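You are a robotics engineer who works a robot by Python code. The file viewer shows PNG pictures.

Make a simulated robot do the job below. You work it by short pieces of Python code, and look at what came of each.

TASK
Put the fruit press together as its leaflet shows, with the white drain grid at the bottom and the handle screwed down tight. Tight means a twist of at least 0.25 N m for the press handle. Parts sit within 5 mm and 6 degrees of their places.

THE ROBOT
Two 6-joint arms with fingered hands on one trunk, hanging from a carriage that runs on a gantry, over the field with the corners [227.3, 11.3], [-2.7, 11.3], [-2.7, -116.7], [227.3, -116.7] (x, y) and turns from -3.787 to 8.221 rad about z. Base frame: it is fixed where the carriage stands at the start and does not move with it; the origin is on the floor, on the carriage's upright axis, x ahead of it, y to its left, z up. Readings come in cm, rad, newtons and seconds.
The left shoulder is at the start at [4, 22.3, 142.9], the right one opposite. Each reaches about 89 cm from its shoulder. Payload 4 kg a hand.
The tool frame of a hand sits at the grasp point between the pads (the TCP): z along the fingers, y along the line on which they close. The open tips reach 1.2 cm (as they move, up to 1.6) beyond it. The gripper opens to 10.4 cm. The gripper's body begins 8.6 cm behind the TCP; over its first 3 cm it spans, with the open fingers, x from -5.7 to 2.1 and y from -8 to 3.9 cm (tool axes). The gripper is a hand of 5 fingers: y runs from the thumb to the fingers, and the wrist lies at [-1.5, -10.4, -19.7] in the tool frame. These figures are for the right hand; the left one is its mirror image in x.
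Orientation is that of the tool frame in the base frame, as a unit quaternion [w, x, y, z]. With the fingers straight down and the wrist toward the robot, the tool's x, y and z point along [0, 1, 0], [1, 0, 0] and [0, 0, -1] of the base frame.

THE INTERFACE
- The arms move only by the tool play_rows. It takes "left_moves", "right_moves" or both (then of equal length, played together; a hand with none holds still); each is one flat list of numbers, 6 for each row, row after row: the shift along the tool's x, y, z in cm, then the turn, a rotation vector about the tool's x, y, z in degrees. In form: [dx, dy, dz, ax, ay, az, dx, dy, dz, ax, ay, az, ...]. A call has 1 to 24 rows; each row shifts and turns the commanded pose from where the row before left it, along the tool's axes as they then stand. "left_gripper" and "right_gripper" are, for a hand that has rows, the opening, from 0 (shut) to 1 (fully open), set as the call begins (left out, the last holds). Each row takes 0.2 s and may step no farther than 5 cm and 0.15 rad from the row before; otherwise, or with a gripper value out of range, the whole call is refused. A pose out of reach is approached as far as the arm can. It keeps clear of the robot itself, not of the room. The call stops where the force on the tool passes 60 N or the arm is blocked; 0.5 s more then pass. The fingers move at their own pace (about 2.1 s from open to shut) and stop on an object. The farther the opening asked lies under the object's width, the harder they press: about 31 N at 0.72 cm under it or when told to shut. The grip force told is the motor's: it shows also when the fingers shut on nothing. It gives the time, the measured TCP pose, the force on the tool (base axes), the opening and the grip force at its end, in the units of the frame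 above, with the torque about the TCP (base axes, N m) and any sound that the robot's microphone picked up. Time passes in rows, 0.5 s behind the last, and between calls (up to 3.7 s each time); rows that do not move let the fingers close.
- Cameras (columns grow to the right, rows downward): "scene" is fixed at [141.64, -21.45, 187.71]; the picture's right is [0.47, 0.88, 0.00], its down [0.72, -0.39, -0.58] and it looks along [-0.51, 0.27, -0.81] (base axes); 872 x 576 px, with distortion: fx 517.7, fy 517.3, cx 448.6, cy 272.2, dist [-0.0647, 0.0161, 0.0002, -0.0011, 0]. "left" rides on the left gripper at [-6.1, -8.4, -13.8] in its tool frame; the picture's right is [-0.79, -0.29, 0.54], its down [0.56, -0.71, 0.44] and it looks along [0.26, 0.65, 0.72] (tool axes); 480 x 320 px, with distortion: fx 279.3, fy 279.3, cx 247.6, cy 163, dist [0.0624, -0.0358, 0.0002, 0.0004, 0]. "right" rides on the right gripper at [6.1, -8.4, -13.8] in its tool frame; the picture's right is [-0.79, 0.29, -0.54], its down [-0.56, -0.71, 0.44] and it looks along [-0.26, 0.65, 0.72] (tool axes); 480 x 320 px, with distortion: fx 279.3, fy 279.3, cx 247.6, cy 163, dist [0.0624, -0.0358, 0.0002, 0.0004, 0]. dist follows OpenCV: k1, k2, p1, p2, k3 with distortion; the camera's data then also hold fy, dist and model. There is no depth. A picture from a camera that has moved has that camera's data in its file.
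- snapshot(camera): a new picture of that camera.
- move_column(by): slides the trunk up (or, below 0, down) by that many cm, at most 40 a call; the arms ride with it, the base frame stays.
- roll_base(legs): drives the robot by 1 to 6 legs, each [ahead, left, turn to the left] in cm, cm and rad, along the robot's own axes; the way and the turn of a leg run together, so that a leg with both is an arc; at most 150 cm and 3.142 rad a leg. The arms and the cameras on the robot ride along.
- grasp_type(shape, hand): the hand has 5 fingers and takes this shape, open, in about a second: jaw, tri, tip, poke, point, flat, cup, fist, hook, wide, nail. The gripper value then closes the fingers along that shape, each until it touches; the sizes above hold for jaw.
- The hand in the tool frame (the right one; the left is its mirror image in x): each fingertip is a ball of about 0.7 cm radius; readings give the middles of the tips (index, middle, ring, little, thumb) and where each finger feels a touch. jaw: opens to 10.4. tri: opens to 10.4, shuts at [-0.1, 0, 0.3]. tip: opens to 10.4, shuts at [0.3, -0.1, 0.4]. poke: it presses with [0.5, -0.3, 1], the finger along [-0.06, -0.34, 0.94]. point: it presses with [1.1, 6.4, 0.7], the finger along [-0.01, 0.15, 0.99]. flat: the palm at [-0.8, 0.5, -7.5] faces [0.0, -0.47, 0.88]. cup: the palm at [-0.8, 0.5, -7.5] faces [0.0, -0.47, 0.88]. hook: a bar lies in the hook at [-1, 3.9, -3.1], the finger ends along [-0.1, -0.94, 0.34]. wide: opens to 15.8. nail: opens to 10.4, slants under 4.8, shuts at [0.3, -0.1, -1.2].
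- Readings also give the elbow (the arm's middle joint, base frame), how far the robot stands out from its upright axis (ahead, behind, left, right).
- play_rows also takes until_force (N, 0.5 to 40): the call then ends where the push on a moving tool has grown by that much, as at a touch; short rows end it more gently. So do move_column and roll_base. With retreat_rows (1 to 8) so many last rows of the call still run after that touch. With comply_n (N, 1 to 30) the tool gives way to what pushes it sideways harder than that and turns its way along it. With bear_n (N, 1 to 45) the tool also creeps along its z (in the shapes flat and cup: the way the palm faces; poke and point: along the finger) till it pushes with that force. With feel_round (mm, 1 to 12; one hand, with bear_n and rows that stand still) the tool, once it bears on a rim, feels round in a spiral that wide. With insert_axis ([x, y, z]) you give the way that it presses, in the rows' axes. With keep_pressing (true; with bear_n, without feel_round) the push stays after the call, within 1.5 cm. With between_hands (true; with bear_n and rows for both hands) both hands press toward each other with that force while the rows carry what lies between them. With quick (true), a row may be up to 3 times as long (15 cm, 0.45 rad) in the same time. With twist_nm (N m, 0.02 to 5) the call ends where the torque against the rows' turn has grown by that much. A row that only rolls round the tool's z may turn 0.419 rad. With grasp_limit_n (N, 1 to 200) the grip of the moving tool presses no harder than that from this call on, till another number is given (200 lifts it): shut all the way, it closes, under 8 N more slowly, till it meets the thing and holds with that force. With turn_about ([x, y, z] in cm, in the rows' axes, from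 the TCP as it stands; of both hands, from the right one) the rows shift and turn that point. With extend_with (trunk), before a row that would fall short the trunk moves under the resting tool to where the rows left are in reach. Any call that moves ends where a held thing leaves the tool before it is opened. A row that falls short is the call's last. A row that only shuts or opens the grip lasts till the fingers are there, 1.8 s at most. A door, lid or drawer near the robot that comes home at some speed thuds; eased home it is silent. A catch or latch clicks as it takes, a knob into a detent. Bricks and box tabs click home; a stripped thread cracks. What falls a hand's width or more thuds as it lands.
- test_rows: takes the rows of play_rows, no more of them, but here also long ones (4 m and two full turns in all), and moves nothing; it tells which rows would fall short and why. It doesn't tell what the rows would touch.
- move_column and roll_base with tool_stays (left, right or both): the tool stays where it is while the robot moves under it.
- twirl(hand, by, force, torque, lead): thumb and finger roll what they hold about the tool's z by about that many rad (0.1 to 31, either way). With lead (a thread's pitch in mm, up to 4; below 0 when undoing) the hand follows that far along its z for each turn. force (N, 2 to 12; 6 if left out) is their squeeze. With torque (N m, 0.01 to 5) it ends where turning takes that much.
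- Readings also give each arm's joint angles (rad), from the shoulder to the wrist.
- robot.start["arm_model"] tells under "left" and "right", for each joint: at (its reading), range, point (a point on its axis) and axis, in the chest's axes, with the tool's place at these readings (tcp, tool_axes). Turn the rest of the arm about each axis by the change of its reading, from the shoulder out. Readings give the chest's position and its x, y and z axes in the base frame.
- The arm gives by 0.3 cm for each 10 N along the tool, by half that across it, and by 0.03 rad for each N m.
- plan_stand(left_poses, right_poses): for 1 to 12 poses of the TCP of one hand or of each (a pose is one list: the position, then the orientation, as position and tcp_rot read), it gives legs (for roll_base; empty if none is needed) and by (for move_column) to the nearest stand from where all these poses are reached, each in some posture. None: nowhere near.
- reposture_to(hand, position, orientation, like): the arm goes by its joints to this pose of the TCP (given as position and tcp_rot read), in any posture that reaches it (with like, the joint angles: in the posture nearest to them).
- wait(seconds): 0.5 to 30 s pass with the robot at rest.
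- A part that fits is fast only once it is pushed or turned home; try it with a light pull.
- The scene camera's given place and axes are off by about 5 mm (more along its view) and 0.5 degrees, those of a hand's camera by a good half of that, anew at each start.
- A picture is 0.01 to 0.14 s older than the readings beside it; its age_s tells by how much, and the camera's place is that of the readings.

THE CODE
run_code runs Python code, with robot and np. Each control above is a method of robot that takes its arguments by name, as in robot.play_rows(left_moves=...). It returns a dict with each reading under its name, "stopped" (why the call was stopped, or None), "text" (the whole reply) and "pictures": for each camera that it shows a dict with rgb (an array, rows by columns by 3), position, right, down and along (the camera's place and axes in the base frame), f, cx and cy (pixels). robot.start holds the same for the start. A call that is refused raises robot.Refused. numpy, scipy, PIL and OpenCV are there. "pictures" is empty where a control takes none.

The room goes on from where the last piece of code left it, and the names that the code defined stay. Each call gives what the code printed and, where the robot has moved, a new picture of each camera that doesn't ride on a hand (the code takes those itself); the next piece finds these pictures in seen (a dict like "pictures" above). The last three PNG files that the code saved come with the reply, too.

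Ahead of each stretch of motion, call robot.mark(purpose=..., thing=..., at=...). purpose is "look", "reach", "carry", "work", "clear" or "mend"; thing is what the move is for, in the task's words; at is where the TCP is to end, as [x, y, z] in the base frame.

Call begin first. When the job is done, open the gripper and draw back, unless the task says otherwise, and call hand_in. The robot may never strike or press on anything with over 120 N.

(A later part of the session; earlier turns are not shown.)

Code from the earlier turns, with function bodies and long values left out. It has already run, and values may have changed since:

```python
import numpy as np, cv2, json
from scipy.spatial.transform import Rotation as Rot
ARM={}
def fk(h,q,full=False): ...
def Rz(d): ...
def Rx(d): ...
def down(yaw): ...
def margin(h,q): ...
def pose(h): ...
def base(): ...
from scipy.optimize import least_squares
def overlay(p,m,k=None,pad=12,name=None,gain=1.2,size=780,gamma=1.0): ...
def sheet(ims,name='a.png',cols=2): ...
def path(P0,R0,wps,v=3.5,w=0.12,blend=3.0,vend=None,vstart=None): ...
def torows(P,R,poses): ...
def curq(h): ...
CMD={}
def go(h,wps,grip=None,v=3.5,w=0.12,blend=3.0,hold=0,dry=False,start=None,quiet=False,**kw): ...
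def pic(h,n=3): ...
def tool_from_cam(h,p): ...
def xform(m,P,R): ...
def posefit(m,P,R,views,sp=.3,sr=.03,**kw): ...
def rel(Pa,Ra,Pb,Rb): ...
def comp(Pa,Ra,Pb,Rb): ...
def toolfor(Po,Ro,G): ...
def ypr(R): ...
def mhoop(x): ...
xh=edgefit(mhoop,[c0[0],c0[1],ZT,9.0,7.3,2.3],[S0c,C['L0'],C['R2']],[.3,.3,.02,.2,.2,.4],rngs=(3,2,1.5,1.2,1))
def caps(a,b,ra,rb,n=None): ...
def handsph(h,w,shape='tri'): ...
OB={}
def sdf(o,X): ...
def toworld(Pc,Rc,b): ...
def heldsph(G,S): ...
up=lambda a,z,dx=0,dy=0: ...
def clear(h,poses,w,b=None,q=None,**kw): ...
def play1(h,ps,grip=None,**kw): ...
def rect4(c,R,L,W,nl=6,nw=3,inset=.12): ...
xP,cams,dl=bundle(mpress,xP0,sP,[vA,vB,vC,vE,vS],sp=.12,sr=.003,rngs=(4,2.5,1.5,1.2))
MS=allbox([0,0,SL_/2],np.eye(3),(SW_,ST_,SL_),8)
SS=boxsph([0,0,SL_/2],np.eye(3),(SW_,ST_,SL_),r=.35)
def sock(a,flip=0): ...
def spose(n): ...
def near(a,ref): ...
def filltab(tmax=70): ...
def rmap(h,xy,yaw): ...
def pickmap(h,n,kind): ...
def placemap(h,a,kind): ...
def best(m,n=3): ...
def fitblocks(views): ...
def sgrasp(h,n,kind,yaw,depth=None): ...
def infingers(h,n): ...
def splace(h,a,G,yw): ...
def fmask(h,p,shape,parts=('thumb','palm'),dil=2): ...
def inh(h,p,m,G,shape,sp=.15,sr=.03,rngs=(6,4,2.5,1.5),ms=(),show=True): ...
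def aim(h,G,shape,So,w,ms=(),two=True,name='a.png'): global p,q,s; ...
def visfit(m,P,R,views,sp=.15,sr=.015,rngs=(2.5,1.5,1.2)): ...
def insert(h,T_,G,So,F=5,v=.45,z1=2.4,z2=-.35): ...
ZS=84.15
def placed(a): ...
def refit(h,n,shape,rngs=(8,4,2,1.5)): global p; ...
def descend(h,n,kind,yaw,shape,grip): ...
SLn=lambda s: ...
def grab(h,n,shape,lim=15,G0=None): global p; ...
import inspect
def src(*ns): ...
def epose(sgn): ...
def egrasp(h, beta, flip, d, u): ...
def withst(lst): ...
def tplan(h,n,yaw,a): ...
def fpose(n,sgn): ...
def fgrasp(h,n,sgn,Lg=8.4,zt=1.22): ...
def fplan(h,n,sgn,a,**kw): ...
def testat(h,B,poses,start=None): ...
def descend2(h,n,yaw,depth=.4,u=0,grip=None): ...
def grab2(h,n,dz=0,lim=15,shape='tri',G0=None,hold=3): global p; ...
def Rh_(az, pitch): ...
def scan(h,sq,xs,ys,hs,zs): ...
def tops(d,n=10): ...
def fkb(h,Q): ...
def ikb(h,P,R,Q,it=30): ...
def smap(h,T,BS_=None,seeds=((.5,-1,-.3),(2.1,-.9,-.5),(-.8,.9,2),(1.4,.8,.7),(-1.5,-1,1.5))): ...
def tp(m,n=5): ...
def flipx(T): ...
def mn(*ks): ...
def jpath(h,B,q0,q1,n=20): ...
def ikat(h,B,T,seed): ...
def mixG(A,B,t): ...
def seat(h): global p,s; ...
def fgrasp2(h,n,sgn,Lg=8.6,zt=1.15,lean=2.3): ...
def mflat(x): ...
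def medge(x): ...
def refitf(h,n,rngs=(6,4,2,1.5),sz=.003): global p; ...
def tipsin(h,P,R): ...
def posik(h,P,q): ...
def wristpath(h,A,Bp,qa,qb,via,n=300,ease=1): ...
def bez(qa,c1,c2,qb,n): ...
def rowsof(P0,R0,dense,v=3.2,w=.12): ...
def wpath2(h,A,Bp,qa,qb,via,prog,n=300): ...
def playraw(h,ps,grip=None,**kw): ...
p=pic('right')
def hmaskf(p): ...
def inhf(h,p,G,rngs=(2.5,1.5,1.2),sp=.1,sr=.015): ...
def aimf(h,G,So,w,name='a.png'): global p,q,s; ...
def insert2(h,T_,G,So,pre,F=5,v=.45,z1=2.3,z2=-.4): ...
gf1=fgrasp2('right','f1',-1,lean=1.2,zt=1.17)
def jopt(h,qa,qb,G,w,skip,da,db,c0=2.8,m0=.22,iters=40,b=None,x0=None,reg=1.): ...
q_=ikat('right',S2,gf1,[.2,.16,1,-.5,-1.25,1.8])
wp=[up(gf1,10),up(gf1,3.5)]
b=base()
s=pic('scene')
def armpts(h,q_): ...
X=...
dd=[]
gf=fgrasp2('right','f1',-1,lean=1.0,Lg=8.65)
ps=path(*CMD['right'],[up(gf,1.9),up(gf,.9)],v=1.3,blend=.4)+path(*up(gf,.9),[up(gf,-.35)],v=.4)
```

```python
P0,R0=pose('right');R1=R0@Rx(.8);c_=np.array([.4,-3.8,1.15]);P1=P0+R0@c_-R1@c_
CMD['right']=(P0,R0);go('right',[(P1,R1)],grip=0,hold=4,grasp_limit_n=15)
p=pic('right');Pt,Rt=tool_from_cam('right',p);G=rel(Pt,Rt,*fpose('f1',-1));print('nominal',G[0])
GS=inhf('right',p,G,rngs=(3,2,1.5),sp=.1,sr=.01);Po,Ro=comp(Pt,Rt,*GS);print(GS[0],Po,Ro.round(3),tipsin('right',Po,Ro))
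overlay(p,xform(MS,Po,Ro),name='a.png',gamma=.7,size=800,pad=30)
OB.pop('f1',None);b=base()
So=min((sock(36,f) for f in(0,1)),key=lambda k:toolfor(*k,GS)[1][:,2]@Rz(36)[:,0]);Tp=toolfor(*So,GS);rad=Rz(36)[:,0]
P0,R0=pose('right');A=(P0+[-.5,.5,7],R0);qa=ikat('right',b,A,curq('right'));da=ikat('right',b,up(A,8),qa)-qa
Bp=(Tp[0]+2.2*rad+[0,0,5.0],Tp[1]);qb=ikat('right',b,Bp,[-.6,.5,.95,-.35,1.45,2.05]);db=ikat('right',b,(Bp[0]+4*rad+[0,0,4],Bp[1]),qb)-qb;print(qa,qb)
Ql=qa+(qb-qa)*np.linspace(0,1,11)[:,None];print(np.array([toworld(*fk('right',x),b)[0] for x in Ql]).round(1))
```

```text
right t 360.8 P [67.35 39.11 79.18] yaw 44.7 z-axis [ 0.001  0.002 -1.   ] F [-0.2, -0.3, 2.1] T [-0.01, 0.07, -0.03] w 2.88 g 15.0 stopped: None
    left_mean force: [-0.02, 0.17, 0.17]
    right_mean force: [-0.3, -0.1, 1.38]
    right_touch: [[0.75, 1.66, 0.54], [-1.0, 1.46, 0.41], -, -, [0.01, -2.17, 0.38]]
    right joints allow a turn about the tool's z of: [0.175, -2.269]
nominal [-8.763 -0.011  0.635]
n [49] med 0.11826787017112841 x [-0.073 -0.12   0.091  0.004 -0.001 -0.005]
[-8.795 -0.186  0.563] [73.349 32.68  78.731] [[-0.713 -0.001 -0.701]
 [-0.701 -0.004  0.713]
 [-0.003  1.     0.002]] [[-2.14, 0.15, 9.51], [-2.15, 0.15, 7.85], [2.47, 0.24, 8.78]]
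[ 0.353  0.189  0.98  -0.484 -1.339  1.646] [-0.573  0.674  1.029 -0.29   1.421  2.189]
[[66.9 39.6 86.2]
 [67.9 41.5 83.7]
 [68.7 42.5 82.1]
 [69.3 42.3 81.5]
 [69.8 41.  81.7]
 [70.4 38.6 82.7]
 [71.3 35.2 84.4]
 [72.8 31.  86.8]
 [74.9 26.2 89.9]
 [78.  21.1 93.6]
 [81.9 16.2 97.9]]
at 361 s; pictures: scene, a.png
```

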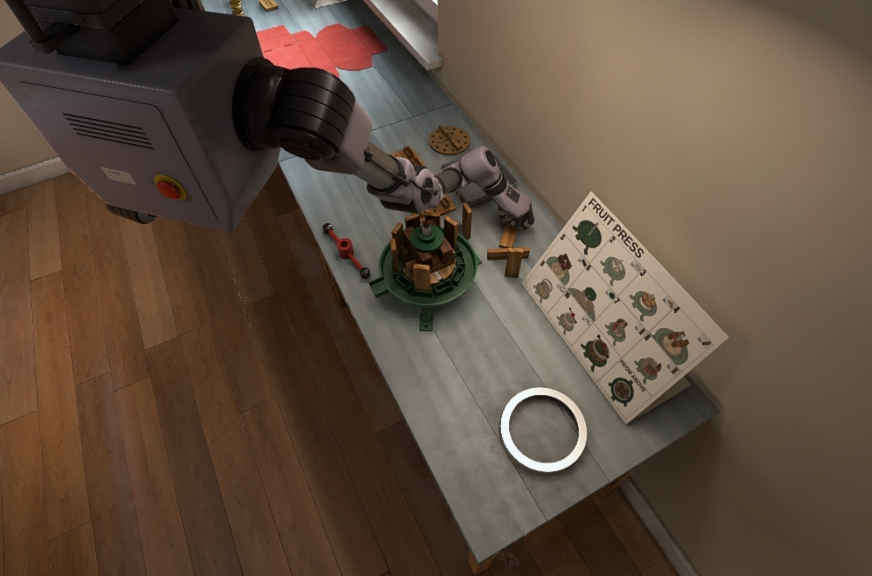

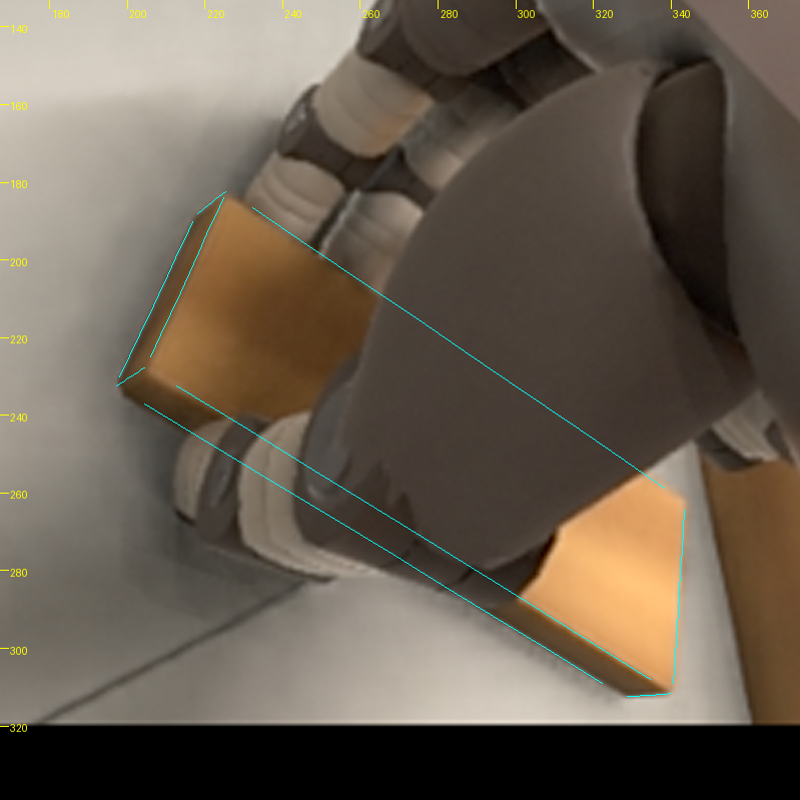

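```python
def armsph(h,q_,b):
    P,R,pts,axs=fk(h,q_,True);B=Rz(b[2]);pts=pts@B.T+[b[0],b[1],b[3]];axs=axs@B.T;e_=pts[3]+axs[3]*((pts[4]-pts[3])@axs[3])
    return np.vstack([caps(pts[2]-axs[2]*1.5,pts[2]+axs[2]*1.5,6.3,6.3),caps(pts[2],pts[3],6,4.3),caps(pts[3],e_-6*axs[3],4,3),caps(e_-3*axs[3],pts[4],4.3,4.3),caps(pts[4]-axs[4]*2.5,pts[4]+axs[4]*2.5,4.3,4.3),caps(pts[1],pts[2],5,4.5)])
def armclear(h,Qs,b=None,top=4):
    b=b or base();best={}
    for i,q_ in enumerate(Qs):
        S_=armsph(h,q_,b)
        for n,o in OB.items():
            d=(sdf(o,S_[:,:3])-S_[:,3]).min()
            if n not in best or d<best[n][0]:best[n]=(round(float(d),2),n,i)
    return sorted(best.values())[:top]
dn,Q=jopt('right',qa,qb,GS,3.1,(),da,db,c0=4.5,m0=.2,iters=30,x0=np.r_[1.5,1.5,.05,.1,.45,0,0,0,np.zeros(6)])
print(np.c_[Q[::25],[p_[0] for p_ in dn[::25]]].round(2),min(margin('right',x) for x in Q))
print(clear('right',dn[::5],3.1,extra=heldsph(GS,SS),top=8),armclear('right',Q[::10]))
tail=path(*Bp,[(Tp[0]+.9*rad+[0,0,3.9],Tp[1])],v=.05)
ps=rowsof(P0,R0,path(P0,R0,[A],v=.05)+dn+tail,v=3.4,w=.13);print(len(ps))
```

```text
[ 0.4   1.17 -0.15  0.02  0.32 -0.04  0.09  0.03  0.13  0.14 -0.04  0.23 -0.28 -0.01] 15.4
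[[ 0.35  0.19  0.98 -0.48 -1.34  1.65 66.85 39.61 86.18]
 [ 0.3   0.2   1.04 -0.49 -1.27  1.65 66.66 40.04 86.36]
 [ 0.2   0.22  1.14 -0.51 -1.08  1.68 66.36 40.74 86.24]
 [ 0.06  0.26  1.24 -0.5  -0.82  1.73 65.97 40.88 86.85]
 [-0.08  0.34  1.33 -0.47 -0.52  1.79 65.57 39.77 88.38]
 [-0.21  0.42  1.38 -0.42 -0.21  1.86 65.55 37.35 90.46]
 [-0.32  0.52  1.4  -0.35  0.1   1.93 66.43 34.12 92.69]
 [-0.41  0.6   1.38 -0.28  0.4   1.99 68.49 30.77 94.83]
 [-0.48  0.67  1.32 -0.23  0.69  2.06 71.62 27.62 96.72]
 [-0.53  0.72  1.24 -0.2   0.96  2.11 75.35 24.55 98.13]
 [-0.57  0.73  1.15 -0.21  1.19  2.15 78.98 21.3  98.85]
 [-0.59  0.71  1.07 -0.24  1.36  2.18 81.53 18.12 98.76]] 0.5665156731186854
[(3.17, 'D2', 'held', 59), (3.54, 'sockets', 'held', 59), (3.66, 'L2', 'held', 59), (3.68, 'rim', 'held', 59), (4.2, 'table', 'held', 17), (4.32, 'plates', 'held', 59), (4.46, 'k108', 'wrist', 21), (4.47, 's1', 'held', 46)] [(-0.19, 'k108', 10), (-0.18, 'spindle', 8), (0.66, 'D2', 13), (0.9, 'disc', 11)]
24
at 361 s; pictures: none, as the robot has not moved
```

```python
def jopt(h,qa,qb,G,w,skip,da,db,c0=2.8,m0=.22,iters=40,b=None,x0=None,reg=1.,ramp=14):
    b=b or base();S_,N_=handsph(h,w,'tri');S_=np.vstack([S_[::2],heldsph(G,SS)[::3]]) if G is not None else S_[::2];Bz=Rz(b[2]);o0=np.array([b[0],b[1],b[3]]);lim=ARM[h]['lim'].copy();lim[1,0]=-.25
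    obs=[o for n,o in OB.items() if n not in skip];ra=np.array([6.8,5.2,4.3,3.8,3.5,3.3,3.2,3.5,4.3,4.3,4.3]);rr=np.r_[S_[:,3],ra]
    def build(x,n=36):
        t_=np.linspace(0,1,n)[:,None];return bez(qa,qa+da*x[0],qb+db*x[1],qb,n)+16*t_**2*(1-t_)**2*(x[2:8]+(t_-.5)*2*x[8:14])
    def dist(Q):
        P,R,pts,axs=fkb(h,Q);P=P@Bz.T+o0;R=Bz@R;pts=pts@Bz.T+o0;axs=axs@Bz.T;L_=((pts[:,4]-pts[:,3])*axs[:,3]).sum(1)[:,None]
        Am=np.stack([pts[:,2],(pts[:,2]+pts[:,3])/2]+[pts[:,3]+axs[:,3]*L_*f for f in(0,.15,.3,.45,.6,.75,.92)]+[pts[:,4]+axs[:,4]*2.5,pts[:,4]-axs[:,4]*2.5],1)
        X=np.concatenate([np.einsum('nij,kj->nki',R,S_[:,:3])+P[:,None],Am],1).reshape(-1,3);d=np.min([sdf(o,X) for o in obs],0).reshape(len(Q),-1)-rr
        return P,np.c_[d[:,:-11].min(1),d[:,-11:].min(1)]
    de=dist(np.array([qa,qb]))[1];tt_=np.linspace(0,1,36)[:,None];cc_=np.minimum(c0,np.minimum(de[0]+ramp*tt_,de[1]+ramp*(1-tt_)))
    def res(x):
        Q=build(x);P,d=dist(Q);mg=np.minimum(Q-lim[:,0],lim[:,1]-Q).min(1)
        return np.r_[3*np.maximum(cc_-d,0).ravel(),40*np.maximum(m0-mg,0),.3*np.diff(P,axis=0).ravel(),8*np.diff(Q,axis=0).ravel(),2*np.diff(P,2,axis=0).ravel(),reg*x[2:]]
    s_=least_squares(res,np.r_[1,1,np.zeros(12)] if x0 is None else x0,max_nfev=iters,x_scale=.1,bounds=(np.r_[.3,.3,-.9*np.ones(12)],np.r_[4,4,.9*np.ones(12)]));Q=build(s_.x,300);print(s_.x.round(2),round(s_.cost,1))
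    return [toworld(*fk(h,q_),b) for q_ in Q],Q
A=(P0+[-.5,.5,11],R0);qa=ikat('right',b,A,curq('right'));da=ikat('right',b,up(A,8),qa)-qa
dn,Q=jopt('right',qa,qb,GS,3.1,(),da,db,c0=4.5,m0=.2,iters=30,x0=np.r_[2,1.5,.05,.3,.45,0,0,0,np.zeros(6)])
print(np.c_[Q[::25],[p_[0] for p_ in dn[::25]]].round(2),min(margin('right',x) for x in Q))
print(clear('right',dn[::5],3.1,extra=heldsph(GS,SS),top=8),armclear('right',Q[::10]),armclear('right',[curq('right')]))
ps=rowsof(P0,R0,path(P0,R0,[A],v=.05)+dn+tail,v=3.4,w=.13);print(len(ps))
```

```text
[ 1.54  1.41 -0.14  0.06  0.32  0.23  0.01  0.05  0.02  0.04 -0.04  0.02 -0.21  0.02] 18.1
[[ 0.33  0.2   1.14 -0.46 -1.46  1.58 66.85 39.6  90.18]
 [ 0.3   0.23  1.26 -0.42 -1.46  1.55 66.62 40.43 92.39]
 [ 0.21  0.28  1.38 -0.34 -1.32  1.57 66.2  41.72 93.47]
 [ 0.09  0.35  1.49 -0.26 -1.09  1.62 65.58 42.52 94.42]
 [-0.05  0.43  1.56 -0.17 -0.79  1.69 64.97 42.06 95.56]
 [-0.19  0.51  1.59 -0.09 -0.47  1.78 64.89 40.19 96.72]
 [-0.31  0.59  1.58 -0.05 -0.12  1.87 65.88 37.28 97.73]
 [-0.42  0.65  1.52 -0.03  0.23  1.96 68.14 33.79 98.5 ]
 [-0.51  0.7   1.42 -0.04  0.57  2.04 71.49 29.91 99.03]
 [-0.57  0.73  1.3  -0.09  0.89  2.1  75.43 25.77 99.31]
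 [-0.6   0.73  1.18 -0.15  1.16  2.15 79.2  21.65 99.32]
 [-0.6   0.71  1.08 -0.23  1.35  2.18 81.72 18.15 98.93]] 0.5236810364236353
[(3.21, 'D2', 'held', 59), (3.58, 'sockets', 'held', 59), (3.7, 'L2', 'held', 59), (3.71, 'rim', 'held', 59), (4.38, 'plates', 'held', 59), (4.38, 's1', 'held', 47), (4.49, 'wall', 'index', 15), (4.96, 'bowl2', 'held', 59)] [(4.29, 'spindle', 0), (6.13, 'D2', 15), (6.66, 'boss', 0), (6.88, 'disc', 14)] [(2.64, 'spindle', 0), (3.74, 'k144', 0), (3.97, 's2', 0), (4.31, 'k108', 0)]
25
at 361 s; pictures: none, as the robot has not moved
```

```python
dense=path(P0,R0,[A],v=.05)+dn+tail;done=False
for v_,w_ in((3.5,.132),(3.6,.135),(3.75,.138),(3.9,.14)):
    ps=rowsof(P0,R0,dense,v=v_,w=w_)
    if len(ps)<=24:
        tx=robot.test_rows(right_moves=torows(P0,R0,ps))['text'];print(len(ps),tx[:120])
        if tx.startswith('every row'):
            robot.mark(purpose='carry',thing='flat stave 7 (right half)',at=[float(x) for x in Tp[0]]);CMD['right']=(P0,R0);playraw('right',ps);done=True;break
if done:T_,G3_=aimf('right',GS,So,2.9);print(G3_[0])
```

```text
24 every row is in reach
right fingertips at the last pose, as now bent (base frame): [[79.2, 16.8, 97.6], [79.2, 16.8, 95.
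right t 365.0 P [67.95 34.18 98.54] yaw 91.7 z-axis [-0.922 -0.018 -0.386] F [-0.7, 0.7, -1.0] T [0.0, 0.01, 0.01] w 2.71 g 15.2 stopped: None
    right_touch: [[0.74, 1.6, 0.44], [-0.98, 1.65, 0.39], -, -, [-0.03, -2.08, 0.28]]
    right hand out of reach, approached as far as the arm can: row 16 (row 16: the arm can't take that pose from this posture; short by 1.8 cm and 0.087 rad)
    right joints allow a turn about the tool's z of: [0.0, 0.0]
[-0.461  0.784  1.738  1.21   0.045  0.838]
n [54] med 0.1892312205251559 x [ 0.175 -0.067  0.098  0.009  0.02   0.021]
by arm: foot [-21.2    4.33   6.1 ] ypr [-33.1   1.7  21.4]
Traceback (most recent call last):
  File "code262", line 8, in <module>
    if done:T_,G3_=aimf('right',GS,So,2.9);print(G3_[0])
                   ~~~~^^^^^^^^^^^^^^^^^^^
  File "code247", line 14, in aimf
    _,c,d=bundle(lambda x:mpress2(xP),[],[],[v_],.1,.003,rngs=(4,2.5,1.5));q=c[0];print('cam shift',d[0].round(3))
          ~~~~~~^^^^^^^^^^^^^^^^^^^^^^^^^^^^^^^^^^^^^^^^^^^^^^^^^^^^^^^^^^
  File "code164", line 30, in bundle
    Pm0=Pm;so=least_squares(res,z,x_scale=sg,max_nfev=12);z=so.x
              ~~~~~~~~~~~~~^^^^^^^^^^^^^^^^^^^^^^^^^^^^^^
  File "code164", line 28, in res
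    r_=np.concatenate(r_);r_=np.sign(r_)*np.sqrt(2.25*np.log1p(r_**2/2.25))*.6
ValueError: need at least one array to concatenate
at 365 s; pictures: scene
```

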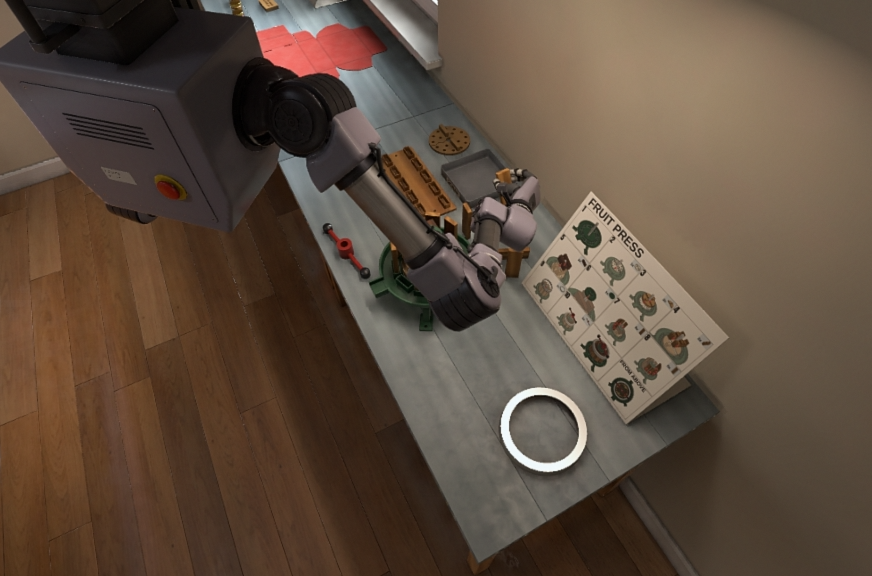

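```python
CMD.clear();P0,R0=pose('right');qa=ikat('right',b,(P0,R0),curq('right')) if 0 else curq('right');print(qa,toworld(*fk('right',qa),b)[0],P0,Rot.from_matrix(toworld(*fk('right',qa),b)[1]@R0.T).as_rotvec())
Ql=qa+(qb-qa)*np.linspace(0,1,21)[:,None];pl=[toworld(*fk('right',x),b) for x in Ql];print(np.array([x[0] for x in pl[::2]]).round(1))
print(clear('right',pl,3.1,extra=heldsph(GS,SS),top=6),armclear('right',Ql))
dn,Q=jopt('right',qa,qb,GS,3.1,(),(qb-qa)*[.3,.3,.3,.05,.4,.05],db,c0=4.5,m0=.2,iters=25,reg=4)
print(np.c_[Q[::30],[p_[0] for p_ in dn[::30]]].round(2));print(clear('right',dn[::5],3.1,extra=heldsph(GS,SS),top=6),armclear('right',Q[::10]))
ps=rowsof(P0,R0,dn[1:]+tail,v=2.6,w=.09);print(len(ps),robot.test_rows(right_moves=torows(P0,R0,ps[:24]))['text'][:300])
```

```text
[-0.461  0.784  1.738  1.21   0.045  0.838] [67.895 34.14  98.431] [67.95 34.18 98.54] [ 0.001 -0.     0.   ]
[[ 67.9  34.1  98.4]
 [ 70.6  36.3  98.8]
 [ 72.9  37.5  99.6]
 [ 74.7  37.5 100.5]
 [ 76.1  36.6 101.2]
 [ 77.   34.8 101.6]
 [ 77.6  32.2 101.5]
 [ 78.3  28.8 101. ]
 [ 79.1  25.  100.1]
 [ 80.2  20.7  99.1]
 [ 81.9  16.2  97.9]]
[(0.76, 'leaflet', 'palm', 6), (2.96, 'D2', 'held', 20), (3.21, 's1', 'held', 15), (3.31, 'sockets', 'held', 20), (3.45, 'L2', 'held', 20), (3.57, 'rim', 'held', 20)] [(10.22, 'leaflet', 7), (10.5, 'D2', 4), (11.73, 'hoop', 20), (11.74, 'spindle', 0)]
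[ 0.44  1.24 -0.06 -0.1   0.11 -0.06 -0.03 -0.01  0.03  0.04 -0.05  0.09 -0.05 -0.06] 8.6
[[ -0.46   0.78   1.74   1.21   0.04   0.84  67.91  34.13  98.44]
 [ -0.48   0.76   1.72   1.15   0.14   0.89  69.23  34.63  98.69]
 [ -0.52   0.73   1.69   1.01   0.28   1.    71.    34.22  99.25]
 [ -0.57   0.7    1.65   0.84   0.45   1.16  73.08  33.11 100.1 ]
 [ -0.61   0.69   1.58   0.65   0.62   1.33  75.14  31.31 100.99]
 [ -0.63   0.69   1.49   0.46   0.8    1.52  76.99  28.89 101.56]
 [ -0.65   0.7    1.37   0.27   0.98   1.71  78.65  26.02 101.59]
 [ -0.65   0.71   1.26   0.09   1.15   1.89  80.25  23.   101.11]
 [ -0.63   0.72   1.15  -0.07   1.29   2.04  81.67  20.13 100.28]
 [ -0.61   0.71   1.07  -0.2    1.39   2.15  82.43  17.72  99.22]]
[(3.2, 'D2', 'held', 59), (3.57, 'sockets', 'held', 59), (3.68, 'L2', 'held', 59), (3.7, 'rim', 'held', 59), (4.35, 'plates', 'held', 59), (4.39, 's1', 'held', 35)] [(9.22, 'D2', 8), (9.55, 'k324', 11), (10.28, 'disc', 8), (10.48, 'D1', 9)]
18 every row is in reach
right fingertips at the last pose, as now bent (base frame): [[79.2, 16.6, 97.5], [79.2, 16.6, 95.8], [86.3, 18.7, 94.1], [86.8, 18.7, 92.5], [81.9, 13.0, 96.8]]
at 365 s; pictures: scene
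```

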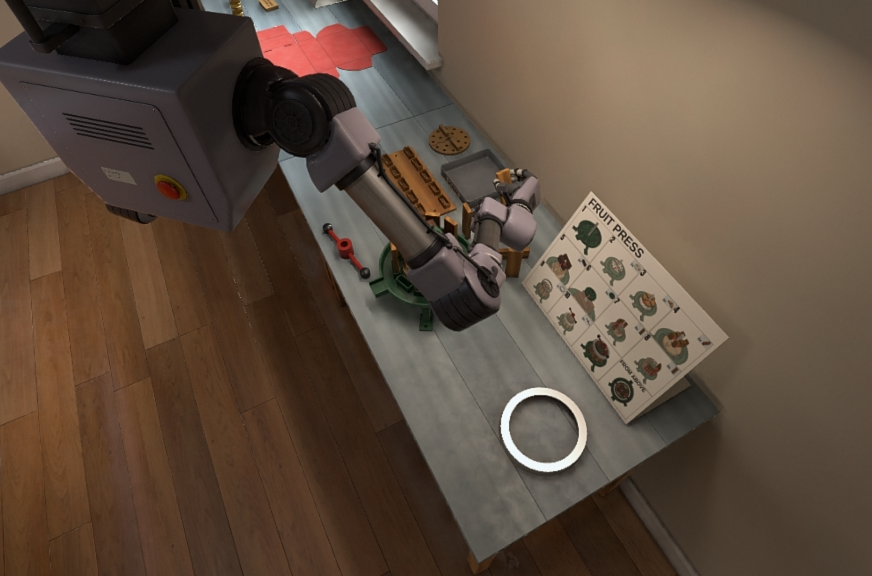

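```python
CMD['right']=(P0,R0);r=playraw('right',ps)
if 'out of reach' not in r['text']:T_,G3_=aimf('right',GS,So,2.9);print(G3_[0])
```

```text
right t 368.9 P [80.76 15.09 96.79] yaw 125.7 z-axis [-0.812 -0.584 -0.002] F [0.6, -0.3, 0.1] T [0.02, -0.04, -0.01] w 2.7 g 15.6 stopped: None
    right_touch: [[0.69, 1.6, 0.39], [-0.98, 1.61, 0.4], -, -, [0.01, -1.95, 0.31]]
    right joints allow a turn about the tool's z of: [0.698, -0.524]
[-0.555  0.634  1.023 -0.325  1.407  2.178]
n [51] med 0.18780445748059504 x [0.321 0.067 0.056 0.008 0.02  0.012]
by arm: foot [0.31 0.81 4.02] ypr [ 0.4  1.2 -0.7]
n [39] med 0.296
cam shift [ 0.203  0.075 -0.003 -0.002 -0.002 -0.002]
one view: foot [0.37 1.04 4.  ] ypr [ 0.3  1.  -0.7]
n [51, 33] med 0.28398479639442736 x [-0.031 -0.005 -0.026 -0.    -0.005 -0.006]
two view: foot [0.36 1.01 3.97] ypr [-0.1  0.8 -0.5]
[-8.759 -0.155  0.394]
at 369 s; pictures: scene, a.png
```

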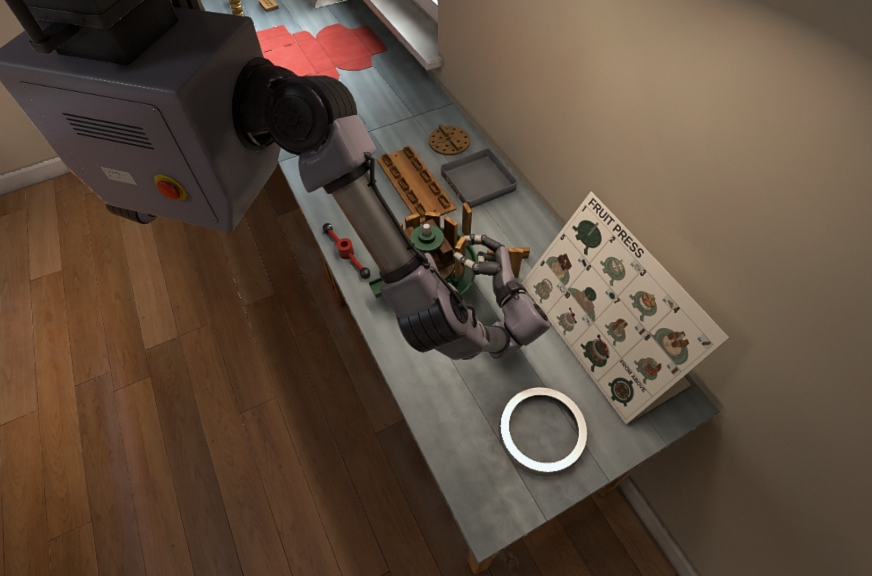

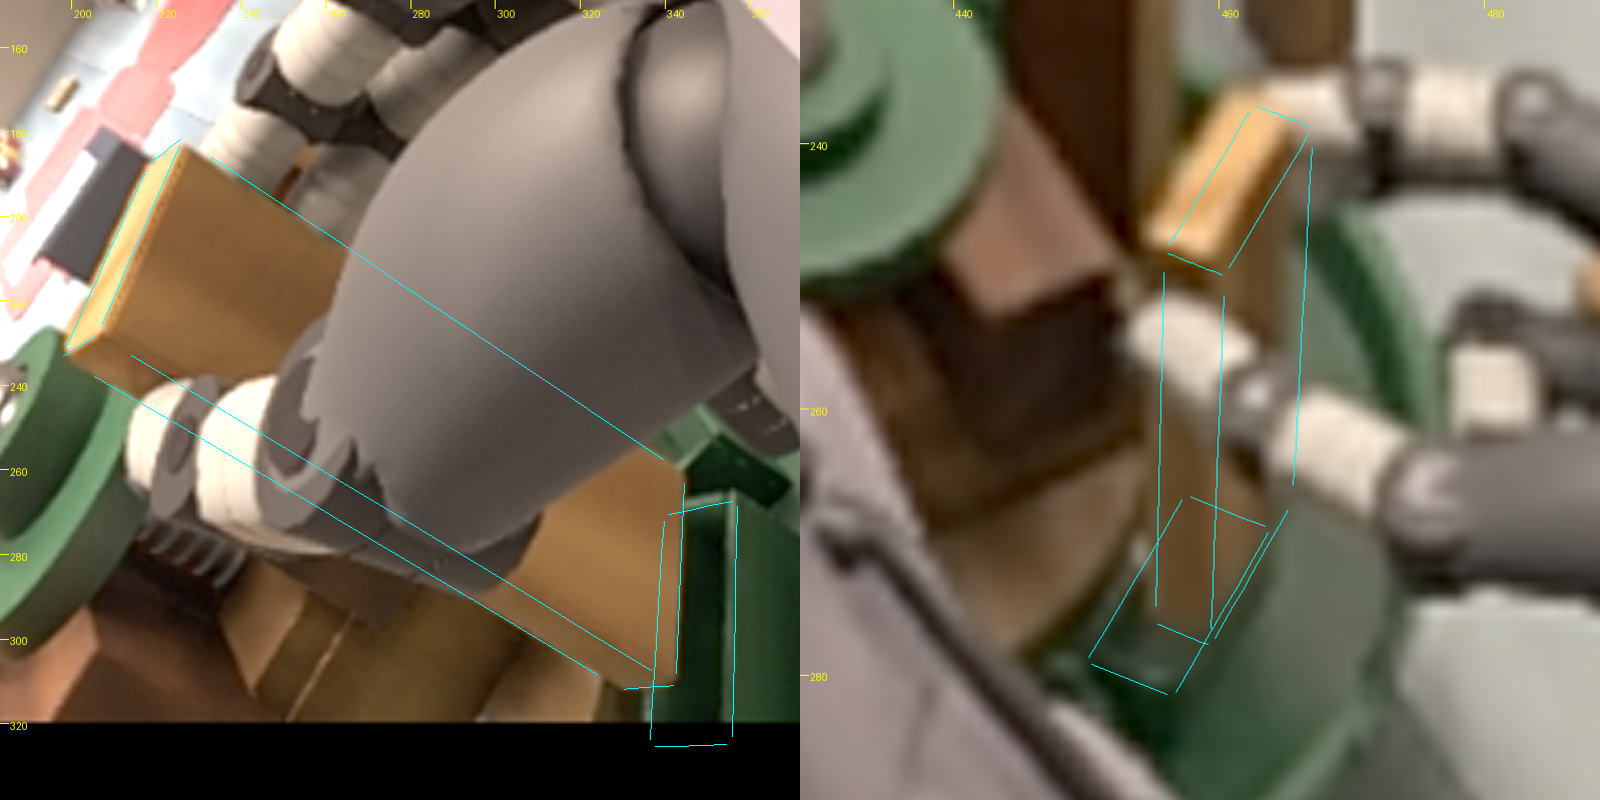

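```python
Ta=tool_from_cam('right',p);Po,Ro=comp(*Ta,*G3_);sl=SLn(s)
M=np.zeros(sl['rgb'].shape[:2],np.uint8);cv2.fillPoly(M,[np.array([(450,249),(462,250),(480,260),(480,272),(465,267),(451,258)],np.int32),np.array([(463,230),(480,230),(480,246),(466,246)],np.int32)],1)
Pf,Rf=posefit(MS,Po,Ro,[dict(sl,mask=M>0)],.12,.004,rngs=(1.5,1.2,1.));print((So[1].T@(Po-So[0])).round(2),(So[1].T@(Pf-So[0])).round(2))
rc=rect4(So[0]+[0,0,xP[6]-ZS],So[1],xP[5],xP[4])
sheet([overlay(p,xform(MS,Po,Ro)+rc,gamma=.7,size=800,pad=15),overlay(sl,xform(MS,Po,Ro)+rc,gamma=.7,size=800,pad=8)],'a.png')
```

```text
n [49] med 0.17691800934876703 x [ 0.083  0.095  0.003  0.014 -0.029  0.001]
[0.3  0.78 4.  ] [0.27 0.91 4.  ]
at 369 s; pictures: a.png
```

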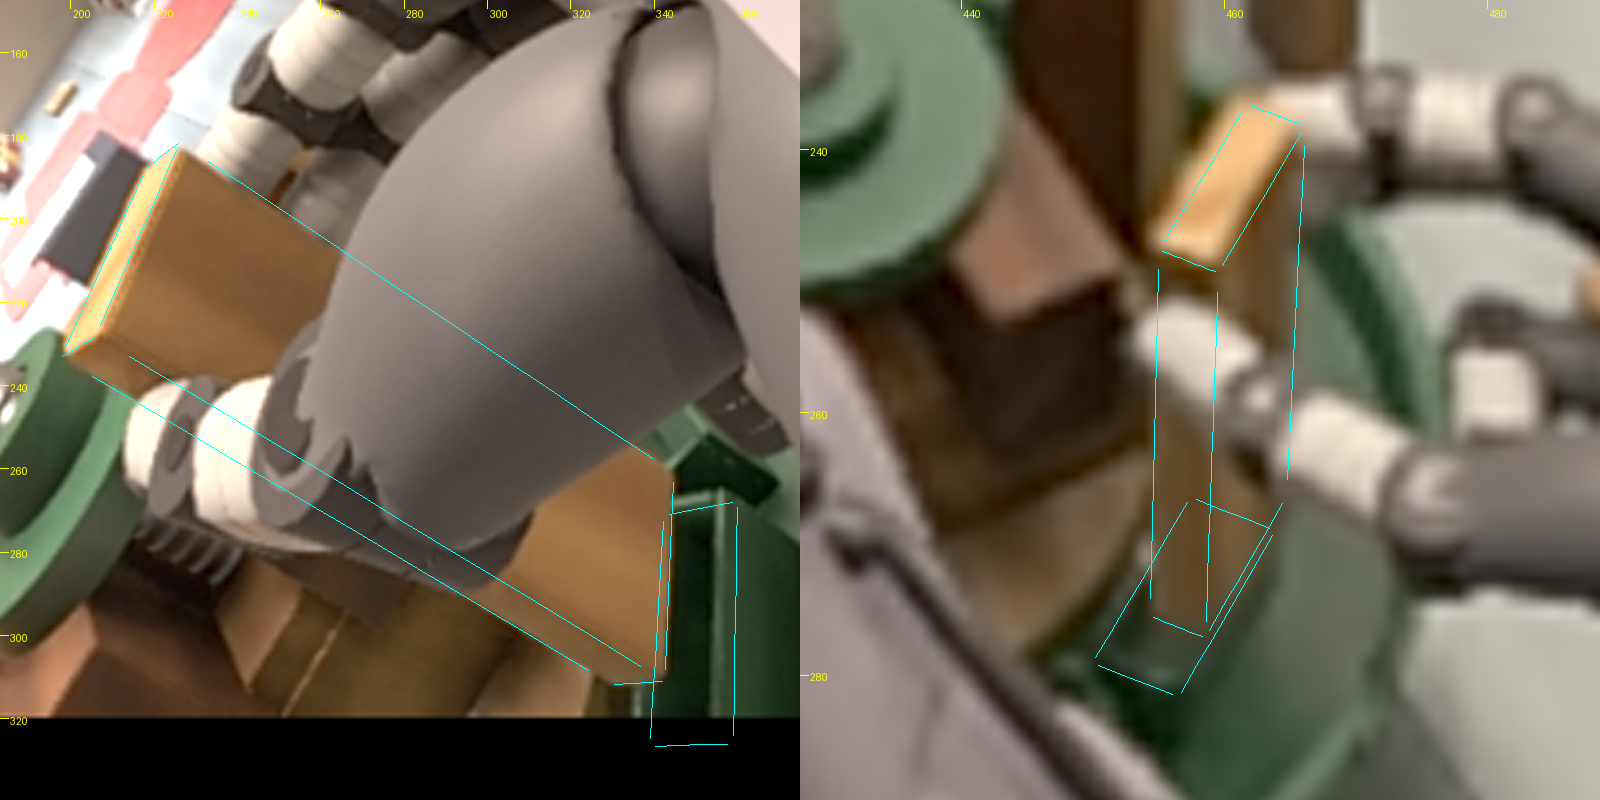

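```python
O2=mixG(comp(*T_,*G3_),(Pf,Rf),.6);GS=rel(*Ta,*O2);print((So[1].T@(O2[0]-So[0])).round(2),ypr(So[1].T@O2[1]))
r=insert2('right',Ta,GS,So,3.2);seat('right')
```

```text
[0.3  0.95 3.99] [0.056 0.723 0.572]
right t 372.1 P [79.95 15.02 93.01] yaw 125.7 z-axis [-0.812 -0.583  0.01 ] F [1.3, -0.8, 0.4] T [-0.1, -0.04, 0.03] w 2.64 g 14.8 stopped: stopped in row 13 (right hand): the force on the tool changed by as much as was asked; the commanded pose now lies on the row's line, as far along as the tool got
    right_touch: [[0.75, 1.6, 0.4], [-0.99, 1.61, 0.5], -, -, [0.09, -1.97, 0.44]]
    right joints allow a turn about the tool's z of: [0.698, -0.349]
    stopped in row 13 (right hand): the force on the tool changed by as much as was asked; the commanded pose now lies on the row's line, as far along as the tool got
foot above floor by arm 0.21
at 372 s; pictures: scene, a.png
```

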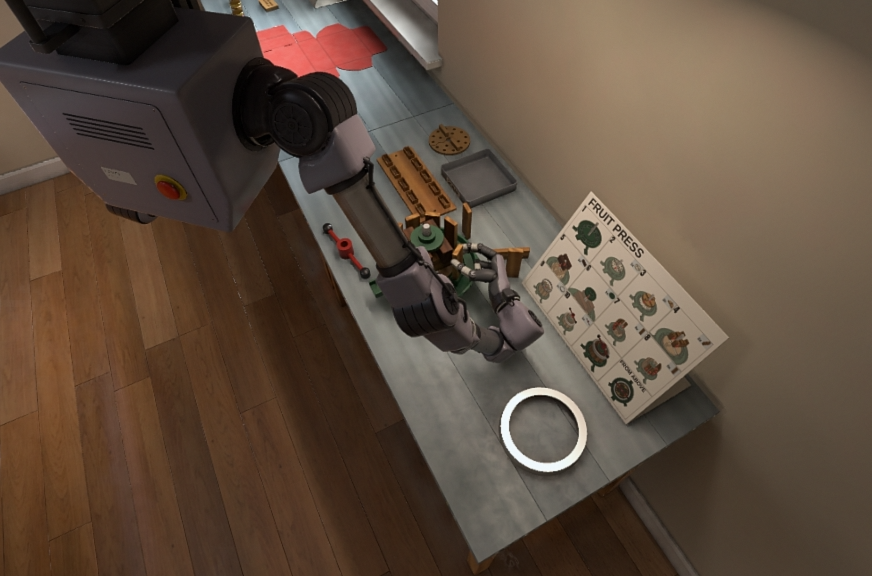

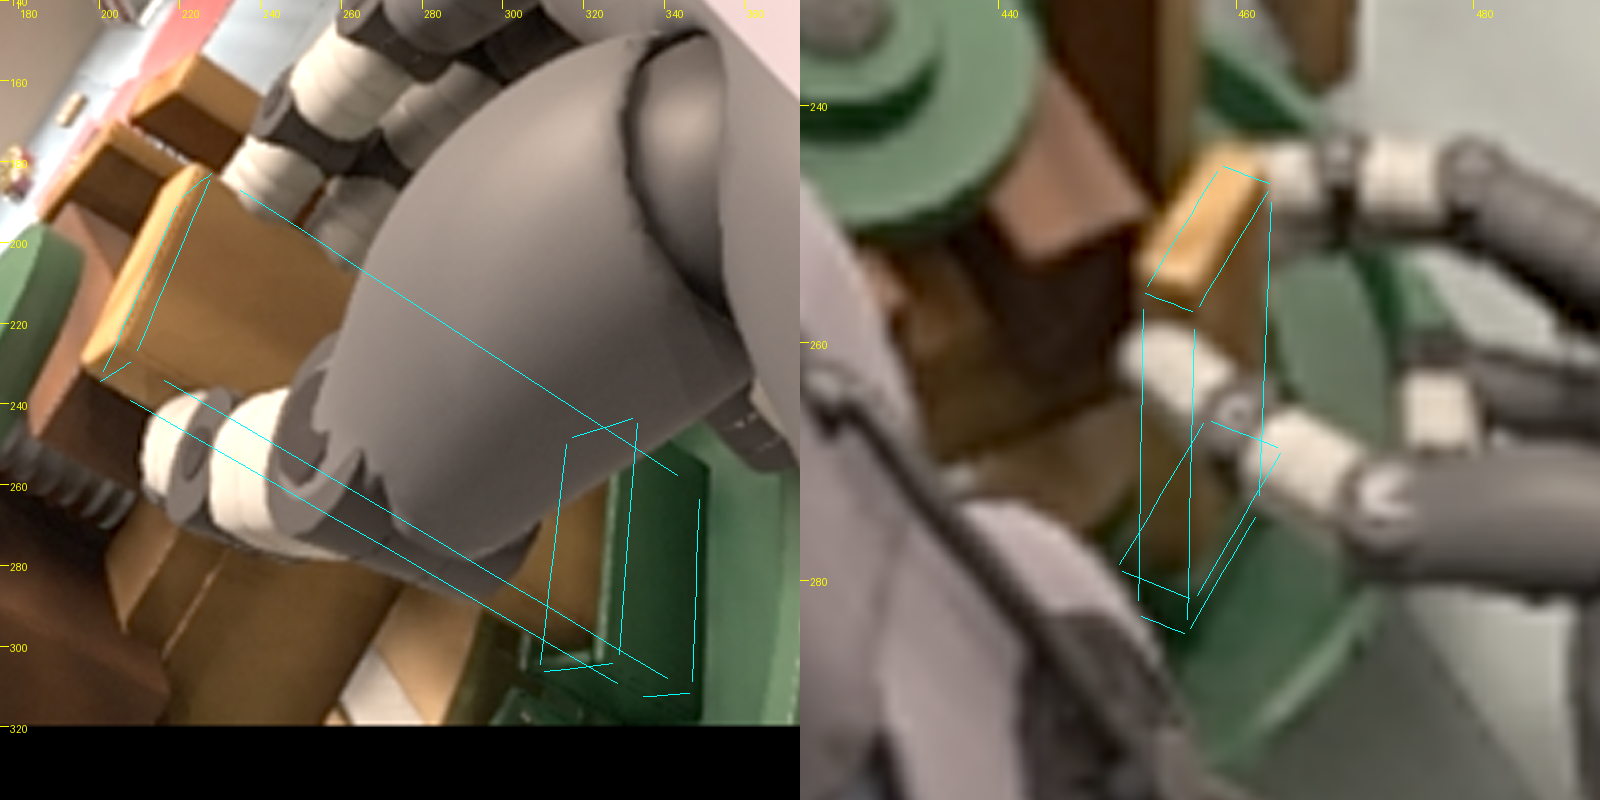

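```python
placed(36);print(list(OB));print(OB['foot330'],OB['leg330'],OB['spout'],OB['foot90'])
h='left';g1,G1,So1,T1=tplan(h,'s1',-33,0);g2,G2,So2,T2=tplan(h,'s2',84,72);T288=toolfor(*splace(h,288,G2,108),G2)
GeA=egrasp(h,85,0,1.3,.5);geA=toolfor(*epose(1),GeA);GeB=egrasp(h,88,1,1.6,.5);geB=toolfor(*epose(-1),GeB)
print(geA[0],geB[0],clear(h,[geA],3,skip=('e1','s1','s2'))[:3],clear(h,[geB],3,skip=('e1','s1','s2'))[:3],clear(h,[g1],2.8)[:4])
B3=np.array([(x,y,hd,z) for x in range(70,119,4) for y in range(-50,-21,4) for hd in range(40,101,6) for z in(127,135,142.9)],float)
sd=((.3,-1.1,-.5),)
M3={k:smap(h,T,B3,seeds=sd)[0] for k,T in dict(g1=g1,g1u=up(g1,11),T1=T1,T1u=up(T1,5),g2=g2,T2=T2,T2u=up(T2,5),T288=T288,T288u=up(T288,5),geA=geA,geB=geB).items()}
base_=['g1','g1u','T1','T1u','g2','T2','T2u','T288','T288u']
for ex in([],['geA'],['geB']):
    m_=np.minimum.reduce([M3[k] for k in base_+ex]);print(ex)
    for zz in(127,135,142.9):
        for i in np.argsort(-np.where(B3[:,3]==zz,m_,-2))[:2]:print('  ',B3[i],round(m_[i],2),{k:round(float(M3[k][i]),2) for k in base_+ex if M3[k][i]<m_[i]+.1})
```

```text
['table', 'wall', 'sill', 'labelbox', 'leaflet', 'leafback', 'spindle', 'bowl', 'rim', 'sockets', 'spout', 'tray', 'rack', 'hoop', 's1', 's2', 'e1', 'hB', 'plates', 'hA', 'L1', 'L2', 'D1', 'bowl2', 'leg90', 'foot90', 'leg210', 'foot210', 'leg330', 'foot330', 'handle', 'hub', 'D2', 'disc', 'boss', 'k144', 'k216', 'k108', 'k252', 'k180', 'k324', 'k36']
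('box', array([84.229,  3.575, 78.35 ]), array([[ 0.866,  0.5  ,  0.   ],
       [-0.5  ,  0.866,  0.   ],
       [ 0.   ,  0.   ,  1.   ]]), array([2.2  , 1.525, 0.23 ])) ('box', array([81.977,  4.875, 80.72 ]), array([[ 0.726,  0.5  , -0.472],
       [-0.419,  0.866,  0.272],
       [ 0.545,  0.   ,  0.839]]), array([0.95, 0.75, 3.3 ])) ('box', array([73.36, -3.3 , 84.4 ]), array([[1., 0., 0.],
       [0., 1., 0.],
       [0., 0., 1.]]), array([2.1, 2.3, 1.2])) ('box', array([73.36, 22.4 , 78.35]), array([[ 0., -1.,  0.],
       [ 1.,  0.,  0.],
       [ 0.,  0.,  1.]]), array([2.2  , 1.525, 0.23 ]))
[78.237 34.996 80.693] [74.973 27.798 80.674] [(1.44, 'table', 'middle', 0), (1.7, 'leaflet', 'palm', 0), (3.76, 'wall', 'wrist', 0)] [(1.48, 'table', 'index', 0), (2.21, 'foot90', 'index', 0), (2.82, 'rim', 'index', 0)] [(0.84, 's1', 'thumb', 0), (3.13, 'leaflet', 'little', 0), (6.79, 'e1', 'thumb', 0), (7.68, 'rim', 'index', 0)]
[]
   [ 86. -38.  46. 127.] -1.0 {'T1': -1.0, 'T1u': -1.0, 'g2': -1.0, 'T2': -1.0, 'T2u': -1.0, 'T288': -1.0, 'T288u': -1.0}
   [ 86. -38.  52. 127.] -1.0 {'g1u': -1.0, 'T1': -1.0, 'T1u': -1.0, 'g2': -1.0, 'T2': -1.0, 'T2u': -1.0, 'T288': -1.0, 'T288u': -1.0}
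   [ 74. -42.  40. 135.] 0.09 {'T1u': 0.11, 'T288': 0.11, 'T288u': 0.09}
   [ 78. -42.  46. 135.] 0.08 {'g1u': 0.14, 'T288': 0.11, 'T288u': 0.08}
   [ 82.  -38.   46.  142.9] 0.09 {'T288': 0.14, 'T288u': 0.09}
   [ 90.  -34.   58.  142.9] 0.07 {'g1u': 0.15, 'T288': 0.13, 'T288u': 0.07}
['geA']
   [ 86. -38.  46. 127.] -1.0 {'T1': -1.0, 'T1u': -1.0, 'g2': -1.0, 'T2': -1.0, 'T2u': -1.0, 'T288': -1.0, 'T288u': -1.0, 'geA': -1.0}
   [ 86. -38.  52. 127.] -1.0 {'g1u': -1.0, 'T1': -1.0, 'T1u': -1.0, 'g2': -1.0, 'T2': -1.0, 'T2u': -1.0, 'T288': -1.0, 'T288u': -1.0, 'geA': -1.0}
   [ 86. -38.  40. 135.] -1.0 {'T1': -1.0, 'T1u': -1.0, 'g2': -1.0, 'T2': -1.0, 'T2u': -1.0, 'T288': -1.0, 'T288u': -1.0, 'geA': -1.0}
   [ 86. -38.  46. 135.] -1.0 {'T1': -1.0, 'T1u': -1.0, 'g2': -1.0, 'T2': -1.0, 'T2u': -1.0, 'T288u': -1.0, 'geA': -1.0}
   [ 86.  -34.   94.  142.9] -1.0 {'g1': -1.0, 'g1u': -1.0, 'T1': -1.0, 'T1u': -1.0, 'T2': -1.0, 'T2u': -1.0, 'T288': -1.0, 'T288u': -1.0, 'geA': -1.0}
   [ 86.  -38.   40.  142.9] -1.0 {'T1u': -1.0, 'T2u': -1.0, 'geA': -1.0}
['geB']
   [ 86. -38.  46. 127.] -1.0 {'T1': -1.0, 'T1u': -1.0, 'g2': -1.0, 'T2': -1.0, 'T2u': -1.0, 'T288': -1.0, 'T288u': -1.0}
   [ 86. -38.  52. 127.] -1.0 {'g1u': -1.0, 'T1': -1.0, 'T1u': -1.0, 'g2': -1.0, 'T2': -1.0, 'T2u': -1.0, 'T288': -1.0, 'T288u': -1.0}
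   [ 74. -42.  40. 135.] 0.09 {'T1u': 0.11, 'T288': 0.11, 'T288u': 0.09}
   [ 78. -42.  46. 135.] 0.08 {'g1u': 0.14, 'T288': 0.11, 'T288u': 0.08}
   [ 78.  -38.   40.  142.9] 0.06 {'T288': 0.11, 'T288u': 0.06, 'geB': 0.14}
   [ 94.  -30.   64.  142.9] 0.04 {'g1u': 0.09, 'T288': 0.11, 'T288u': 0.04}
at 372 s; pictures: none, as the robot has not moved
```

```python
M3['geBu']=smap(h,up(geB,14),B3,seeds=sd)[0]
m_=np.minimum.reduce([M3[k] for k in['g1','g1u','T1','T1u','g2','T2','T2u','geB','geBu']])
for zz in(135,142.9):
    for i in np.argsort(-np.where(B3[:,3]==zz,m_,-2))[:5]:print('  ',B3[i],round(m_[i],2),{k:round(float(M3[k][i]),2) for k in M3 if M3[k][i]<m_[i]+.1 and k not in('T288','T288u','geA')})
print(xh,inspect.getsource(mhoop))
hc=np.array([119.5,13.6]);hL=(np.r_[hc+[-8.2,0],80.2],down(0));hR=(np.r_[hc+[8.2,0],80.2],down(180))
B4=np.array([(x,y,hd,z) for x in range(98,132,3) for y in range(-52,-27,3) for hd in range(70,111,5) for z in(135,142.9)],float)
M4=dict(hL=smap('left',hL,B4,seeds=sd)[0],hR=smap('right',hR,B4,seeds=sd)[0],hLu=smap('left',up(hL,23),B4,seeds=sd)[0],hRu=smap('right',up(hR,23),B4,seeds=sd)[0],T288=smap('left',T288,B4,seeds=sd)[0],T288u=smap('left',up(T288,5),B4,seeds=sd)[0],T1=smap('left',T1,B4,seeds=sd)[0])
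for ks in(['hL','hR','hLu','hRu'],['hL','hR','hLu','hRu','T288','T288u'],['hL','hR','hLu','hRu','T1']):
    m_=np.minimum.reduce([M4[k] for k in ks]);print(ks)
    for i in np.argsort(-m_)[:4]:print('  ',B4[i],[round(float(M4[k][i]),2) for k in ks])
```

```text
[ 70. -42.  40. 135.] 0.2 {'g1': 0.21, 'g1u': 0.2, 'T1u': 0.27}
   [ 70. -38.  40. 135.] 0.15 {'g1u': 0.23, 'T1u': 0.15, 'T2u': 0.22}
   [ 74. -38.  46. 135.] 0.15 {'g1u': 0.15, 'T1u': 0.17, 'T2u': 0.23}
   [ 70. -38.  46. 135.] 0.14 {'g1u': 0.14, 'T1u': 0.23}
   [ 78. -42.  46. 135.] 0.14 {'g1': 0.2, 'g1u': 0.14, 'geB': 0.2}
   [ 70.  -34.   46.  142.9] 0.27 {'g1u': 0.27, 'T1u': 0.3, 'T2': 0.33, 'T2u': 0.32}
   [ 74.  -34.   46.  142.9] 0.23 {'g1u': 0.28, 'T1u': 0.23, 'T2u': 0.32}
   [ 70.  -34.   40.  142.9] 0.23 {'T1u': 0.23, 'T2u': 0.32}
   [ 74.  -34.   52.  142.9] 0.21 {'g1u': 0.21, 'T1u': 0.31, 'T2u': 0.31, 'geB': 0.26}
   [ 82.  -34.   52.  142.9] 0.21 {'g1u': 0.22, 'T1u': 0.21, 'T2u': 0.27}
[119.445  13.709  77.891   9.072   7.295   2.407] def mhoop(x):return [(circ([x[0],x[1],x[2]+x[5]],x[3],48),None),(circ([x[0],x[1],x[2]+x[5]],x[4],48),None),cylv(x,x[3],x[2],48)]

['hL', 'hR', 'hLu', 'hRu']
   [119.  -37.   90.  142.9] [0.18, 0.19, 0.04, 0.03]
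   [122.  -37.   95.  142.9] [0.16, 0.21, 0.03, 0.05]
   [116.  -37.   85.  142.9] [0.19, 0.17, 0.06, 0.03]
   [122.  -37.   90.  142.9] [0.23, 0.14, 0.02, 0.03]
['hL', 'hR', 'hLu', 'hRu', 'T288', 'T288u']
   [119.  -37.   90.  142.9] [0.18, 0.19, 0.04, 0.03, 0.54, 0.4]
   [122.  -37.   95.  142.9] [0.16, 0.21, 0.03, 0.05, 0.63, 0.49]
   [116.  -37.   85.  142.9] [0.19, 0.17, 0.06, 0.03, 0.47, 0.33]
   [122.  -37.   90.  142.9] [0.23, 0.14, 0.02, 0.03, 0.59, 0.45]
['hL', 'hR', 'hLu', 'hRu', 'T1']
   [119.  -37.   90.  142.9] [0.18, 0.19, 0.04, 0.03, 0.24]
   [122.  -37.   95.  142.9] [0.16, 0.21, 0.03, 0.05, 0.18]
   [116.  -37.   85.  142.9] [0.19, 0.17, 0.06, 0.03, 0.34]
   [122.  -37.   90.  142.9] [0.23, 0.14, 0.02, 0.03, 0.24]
at 372 s; pictures: none, as the robot has not moved
```

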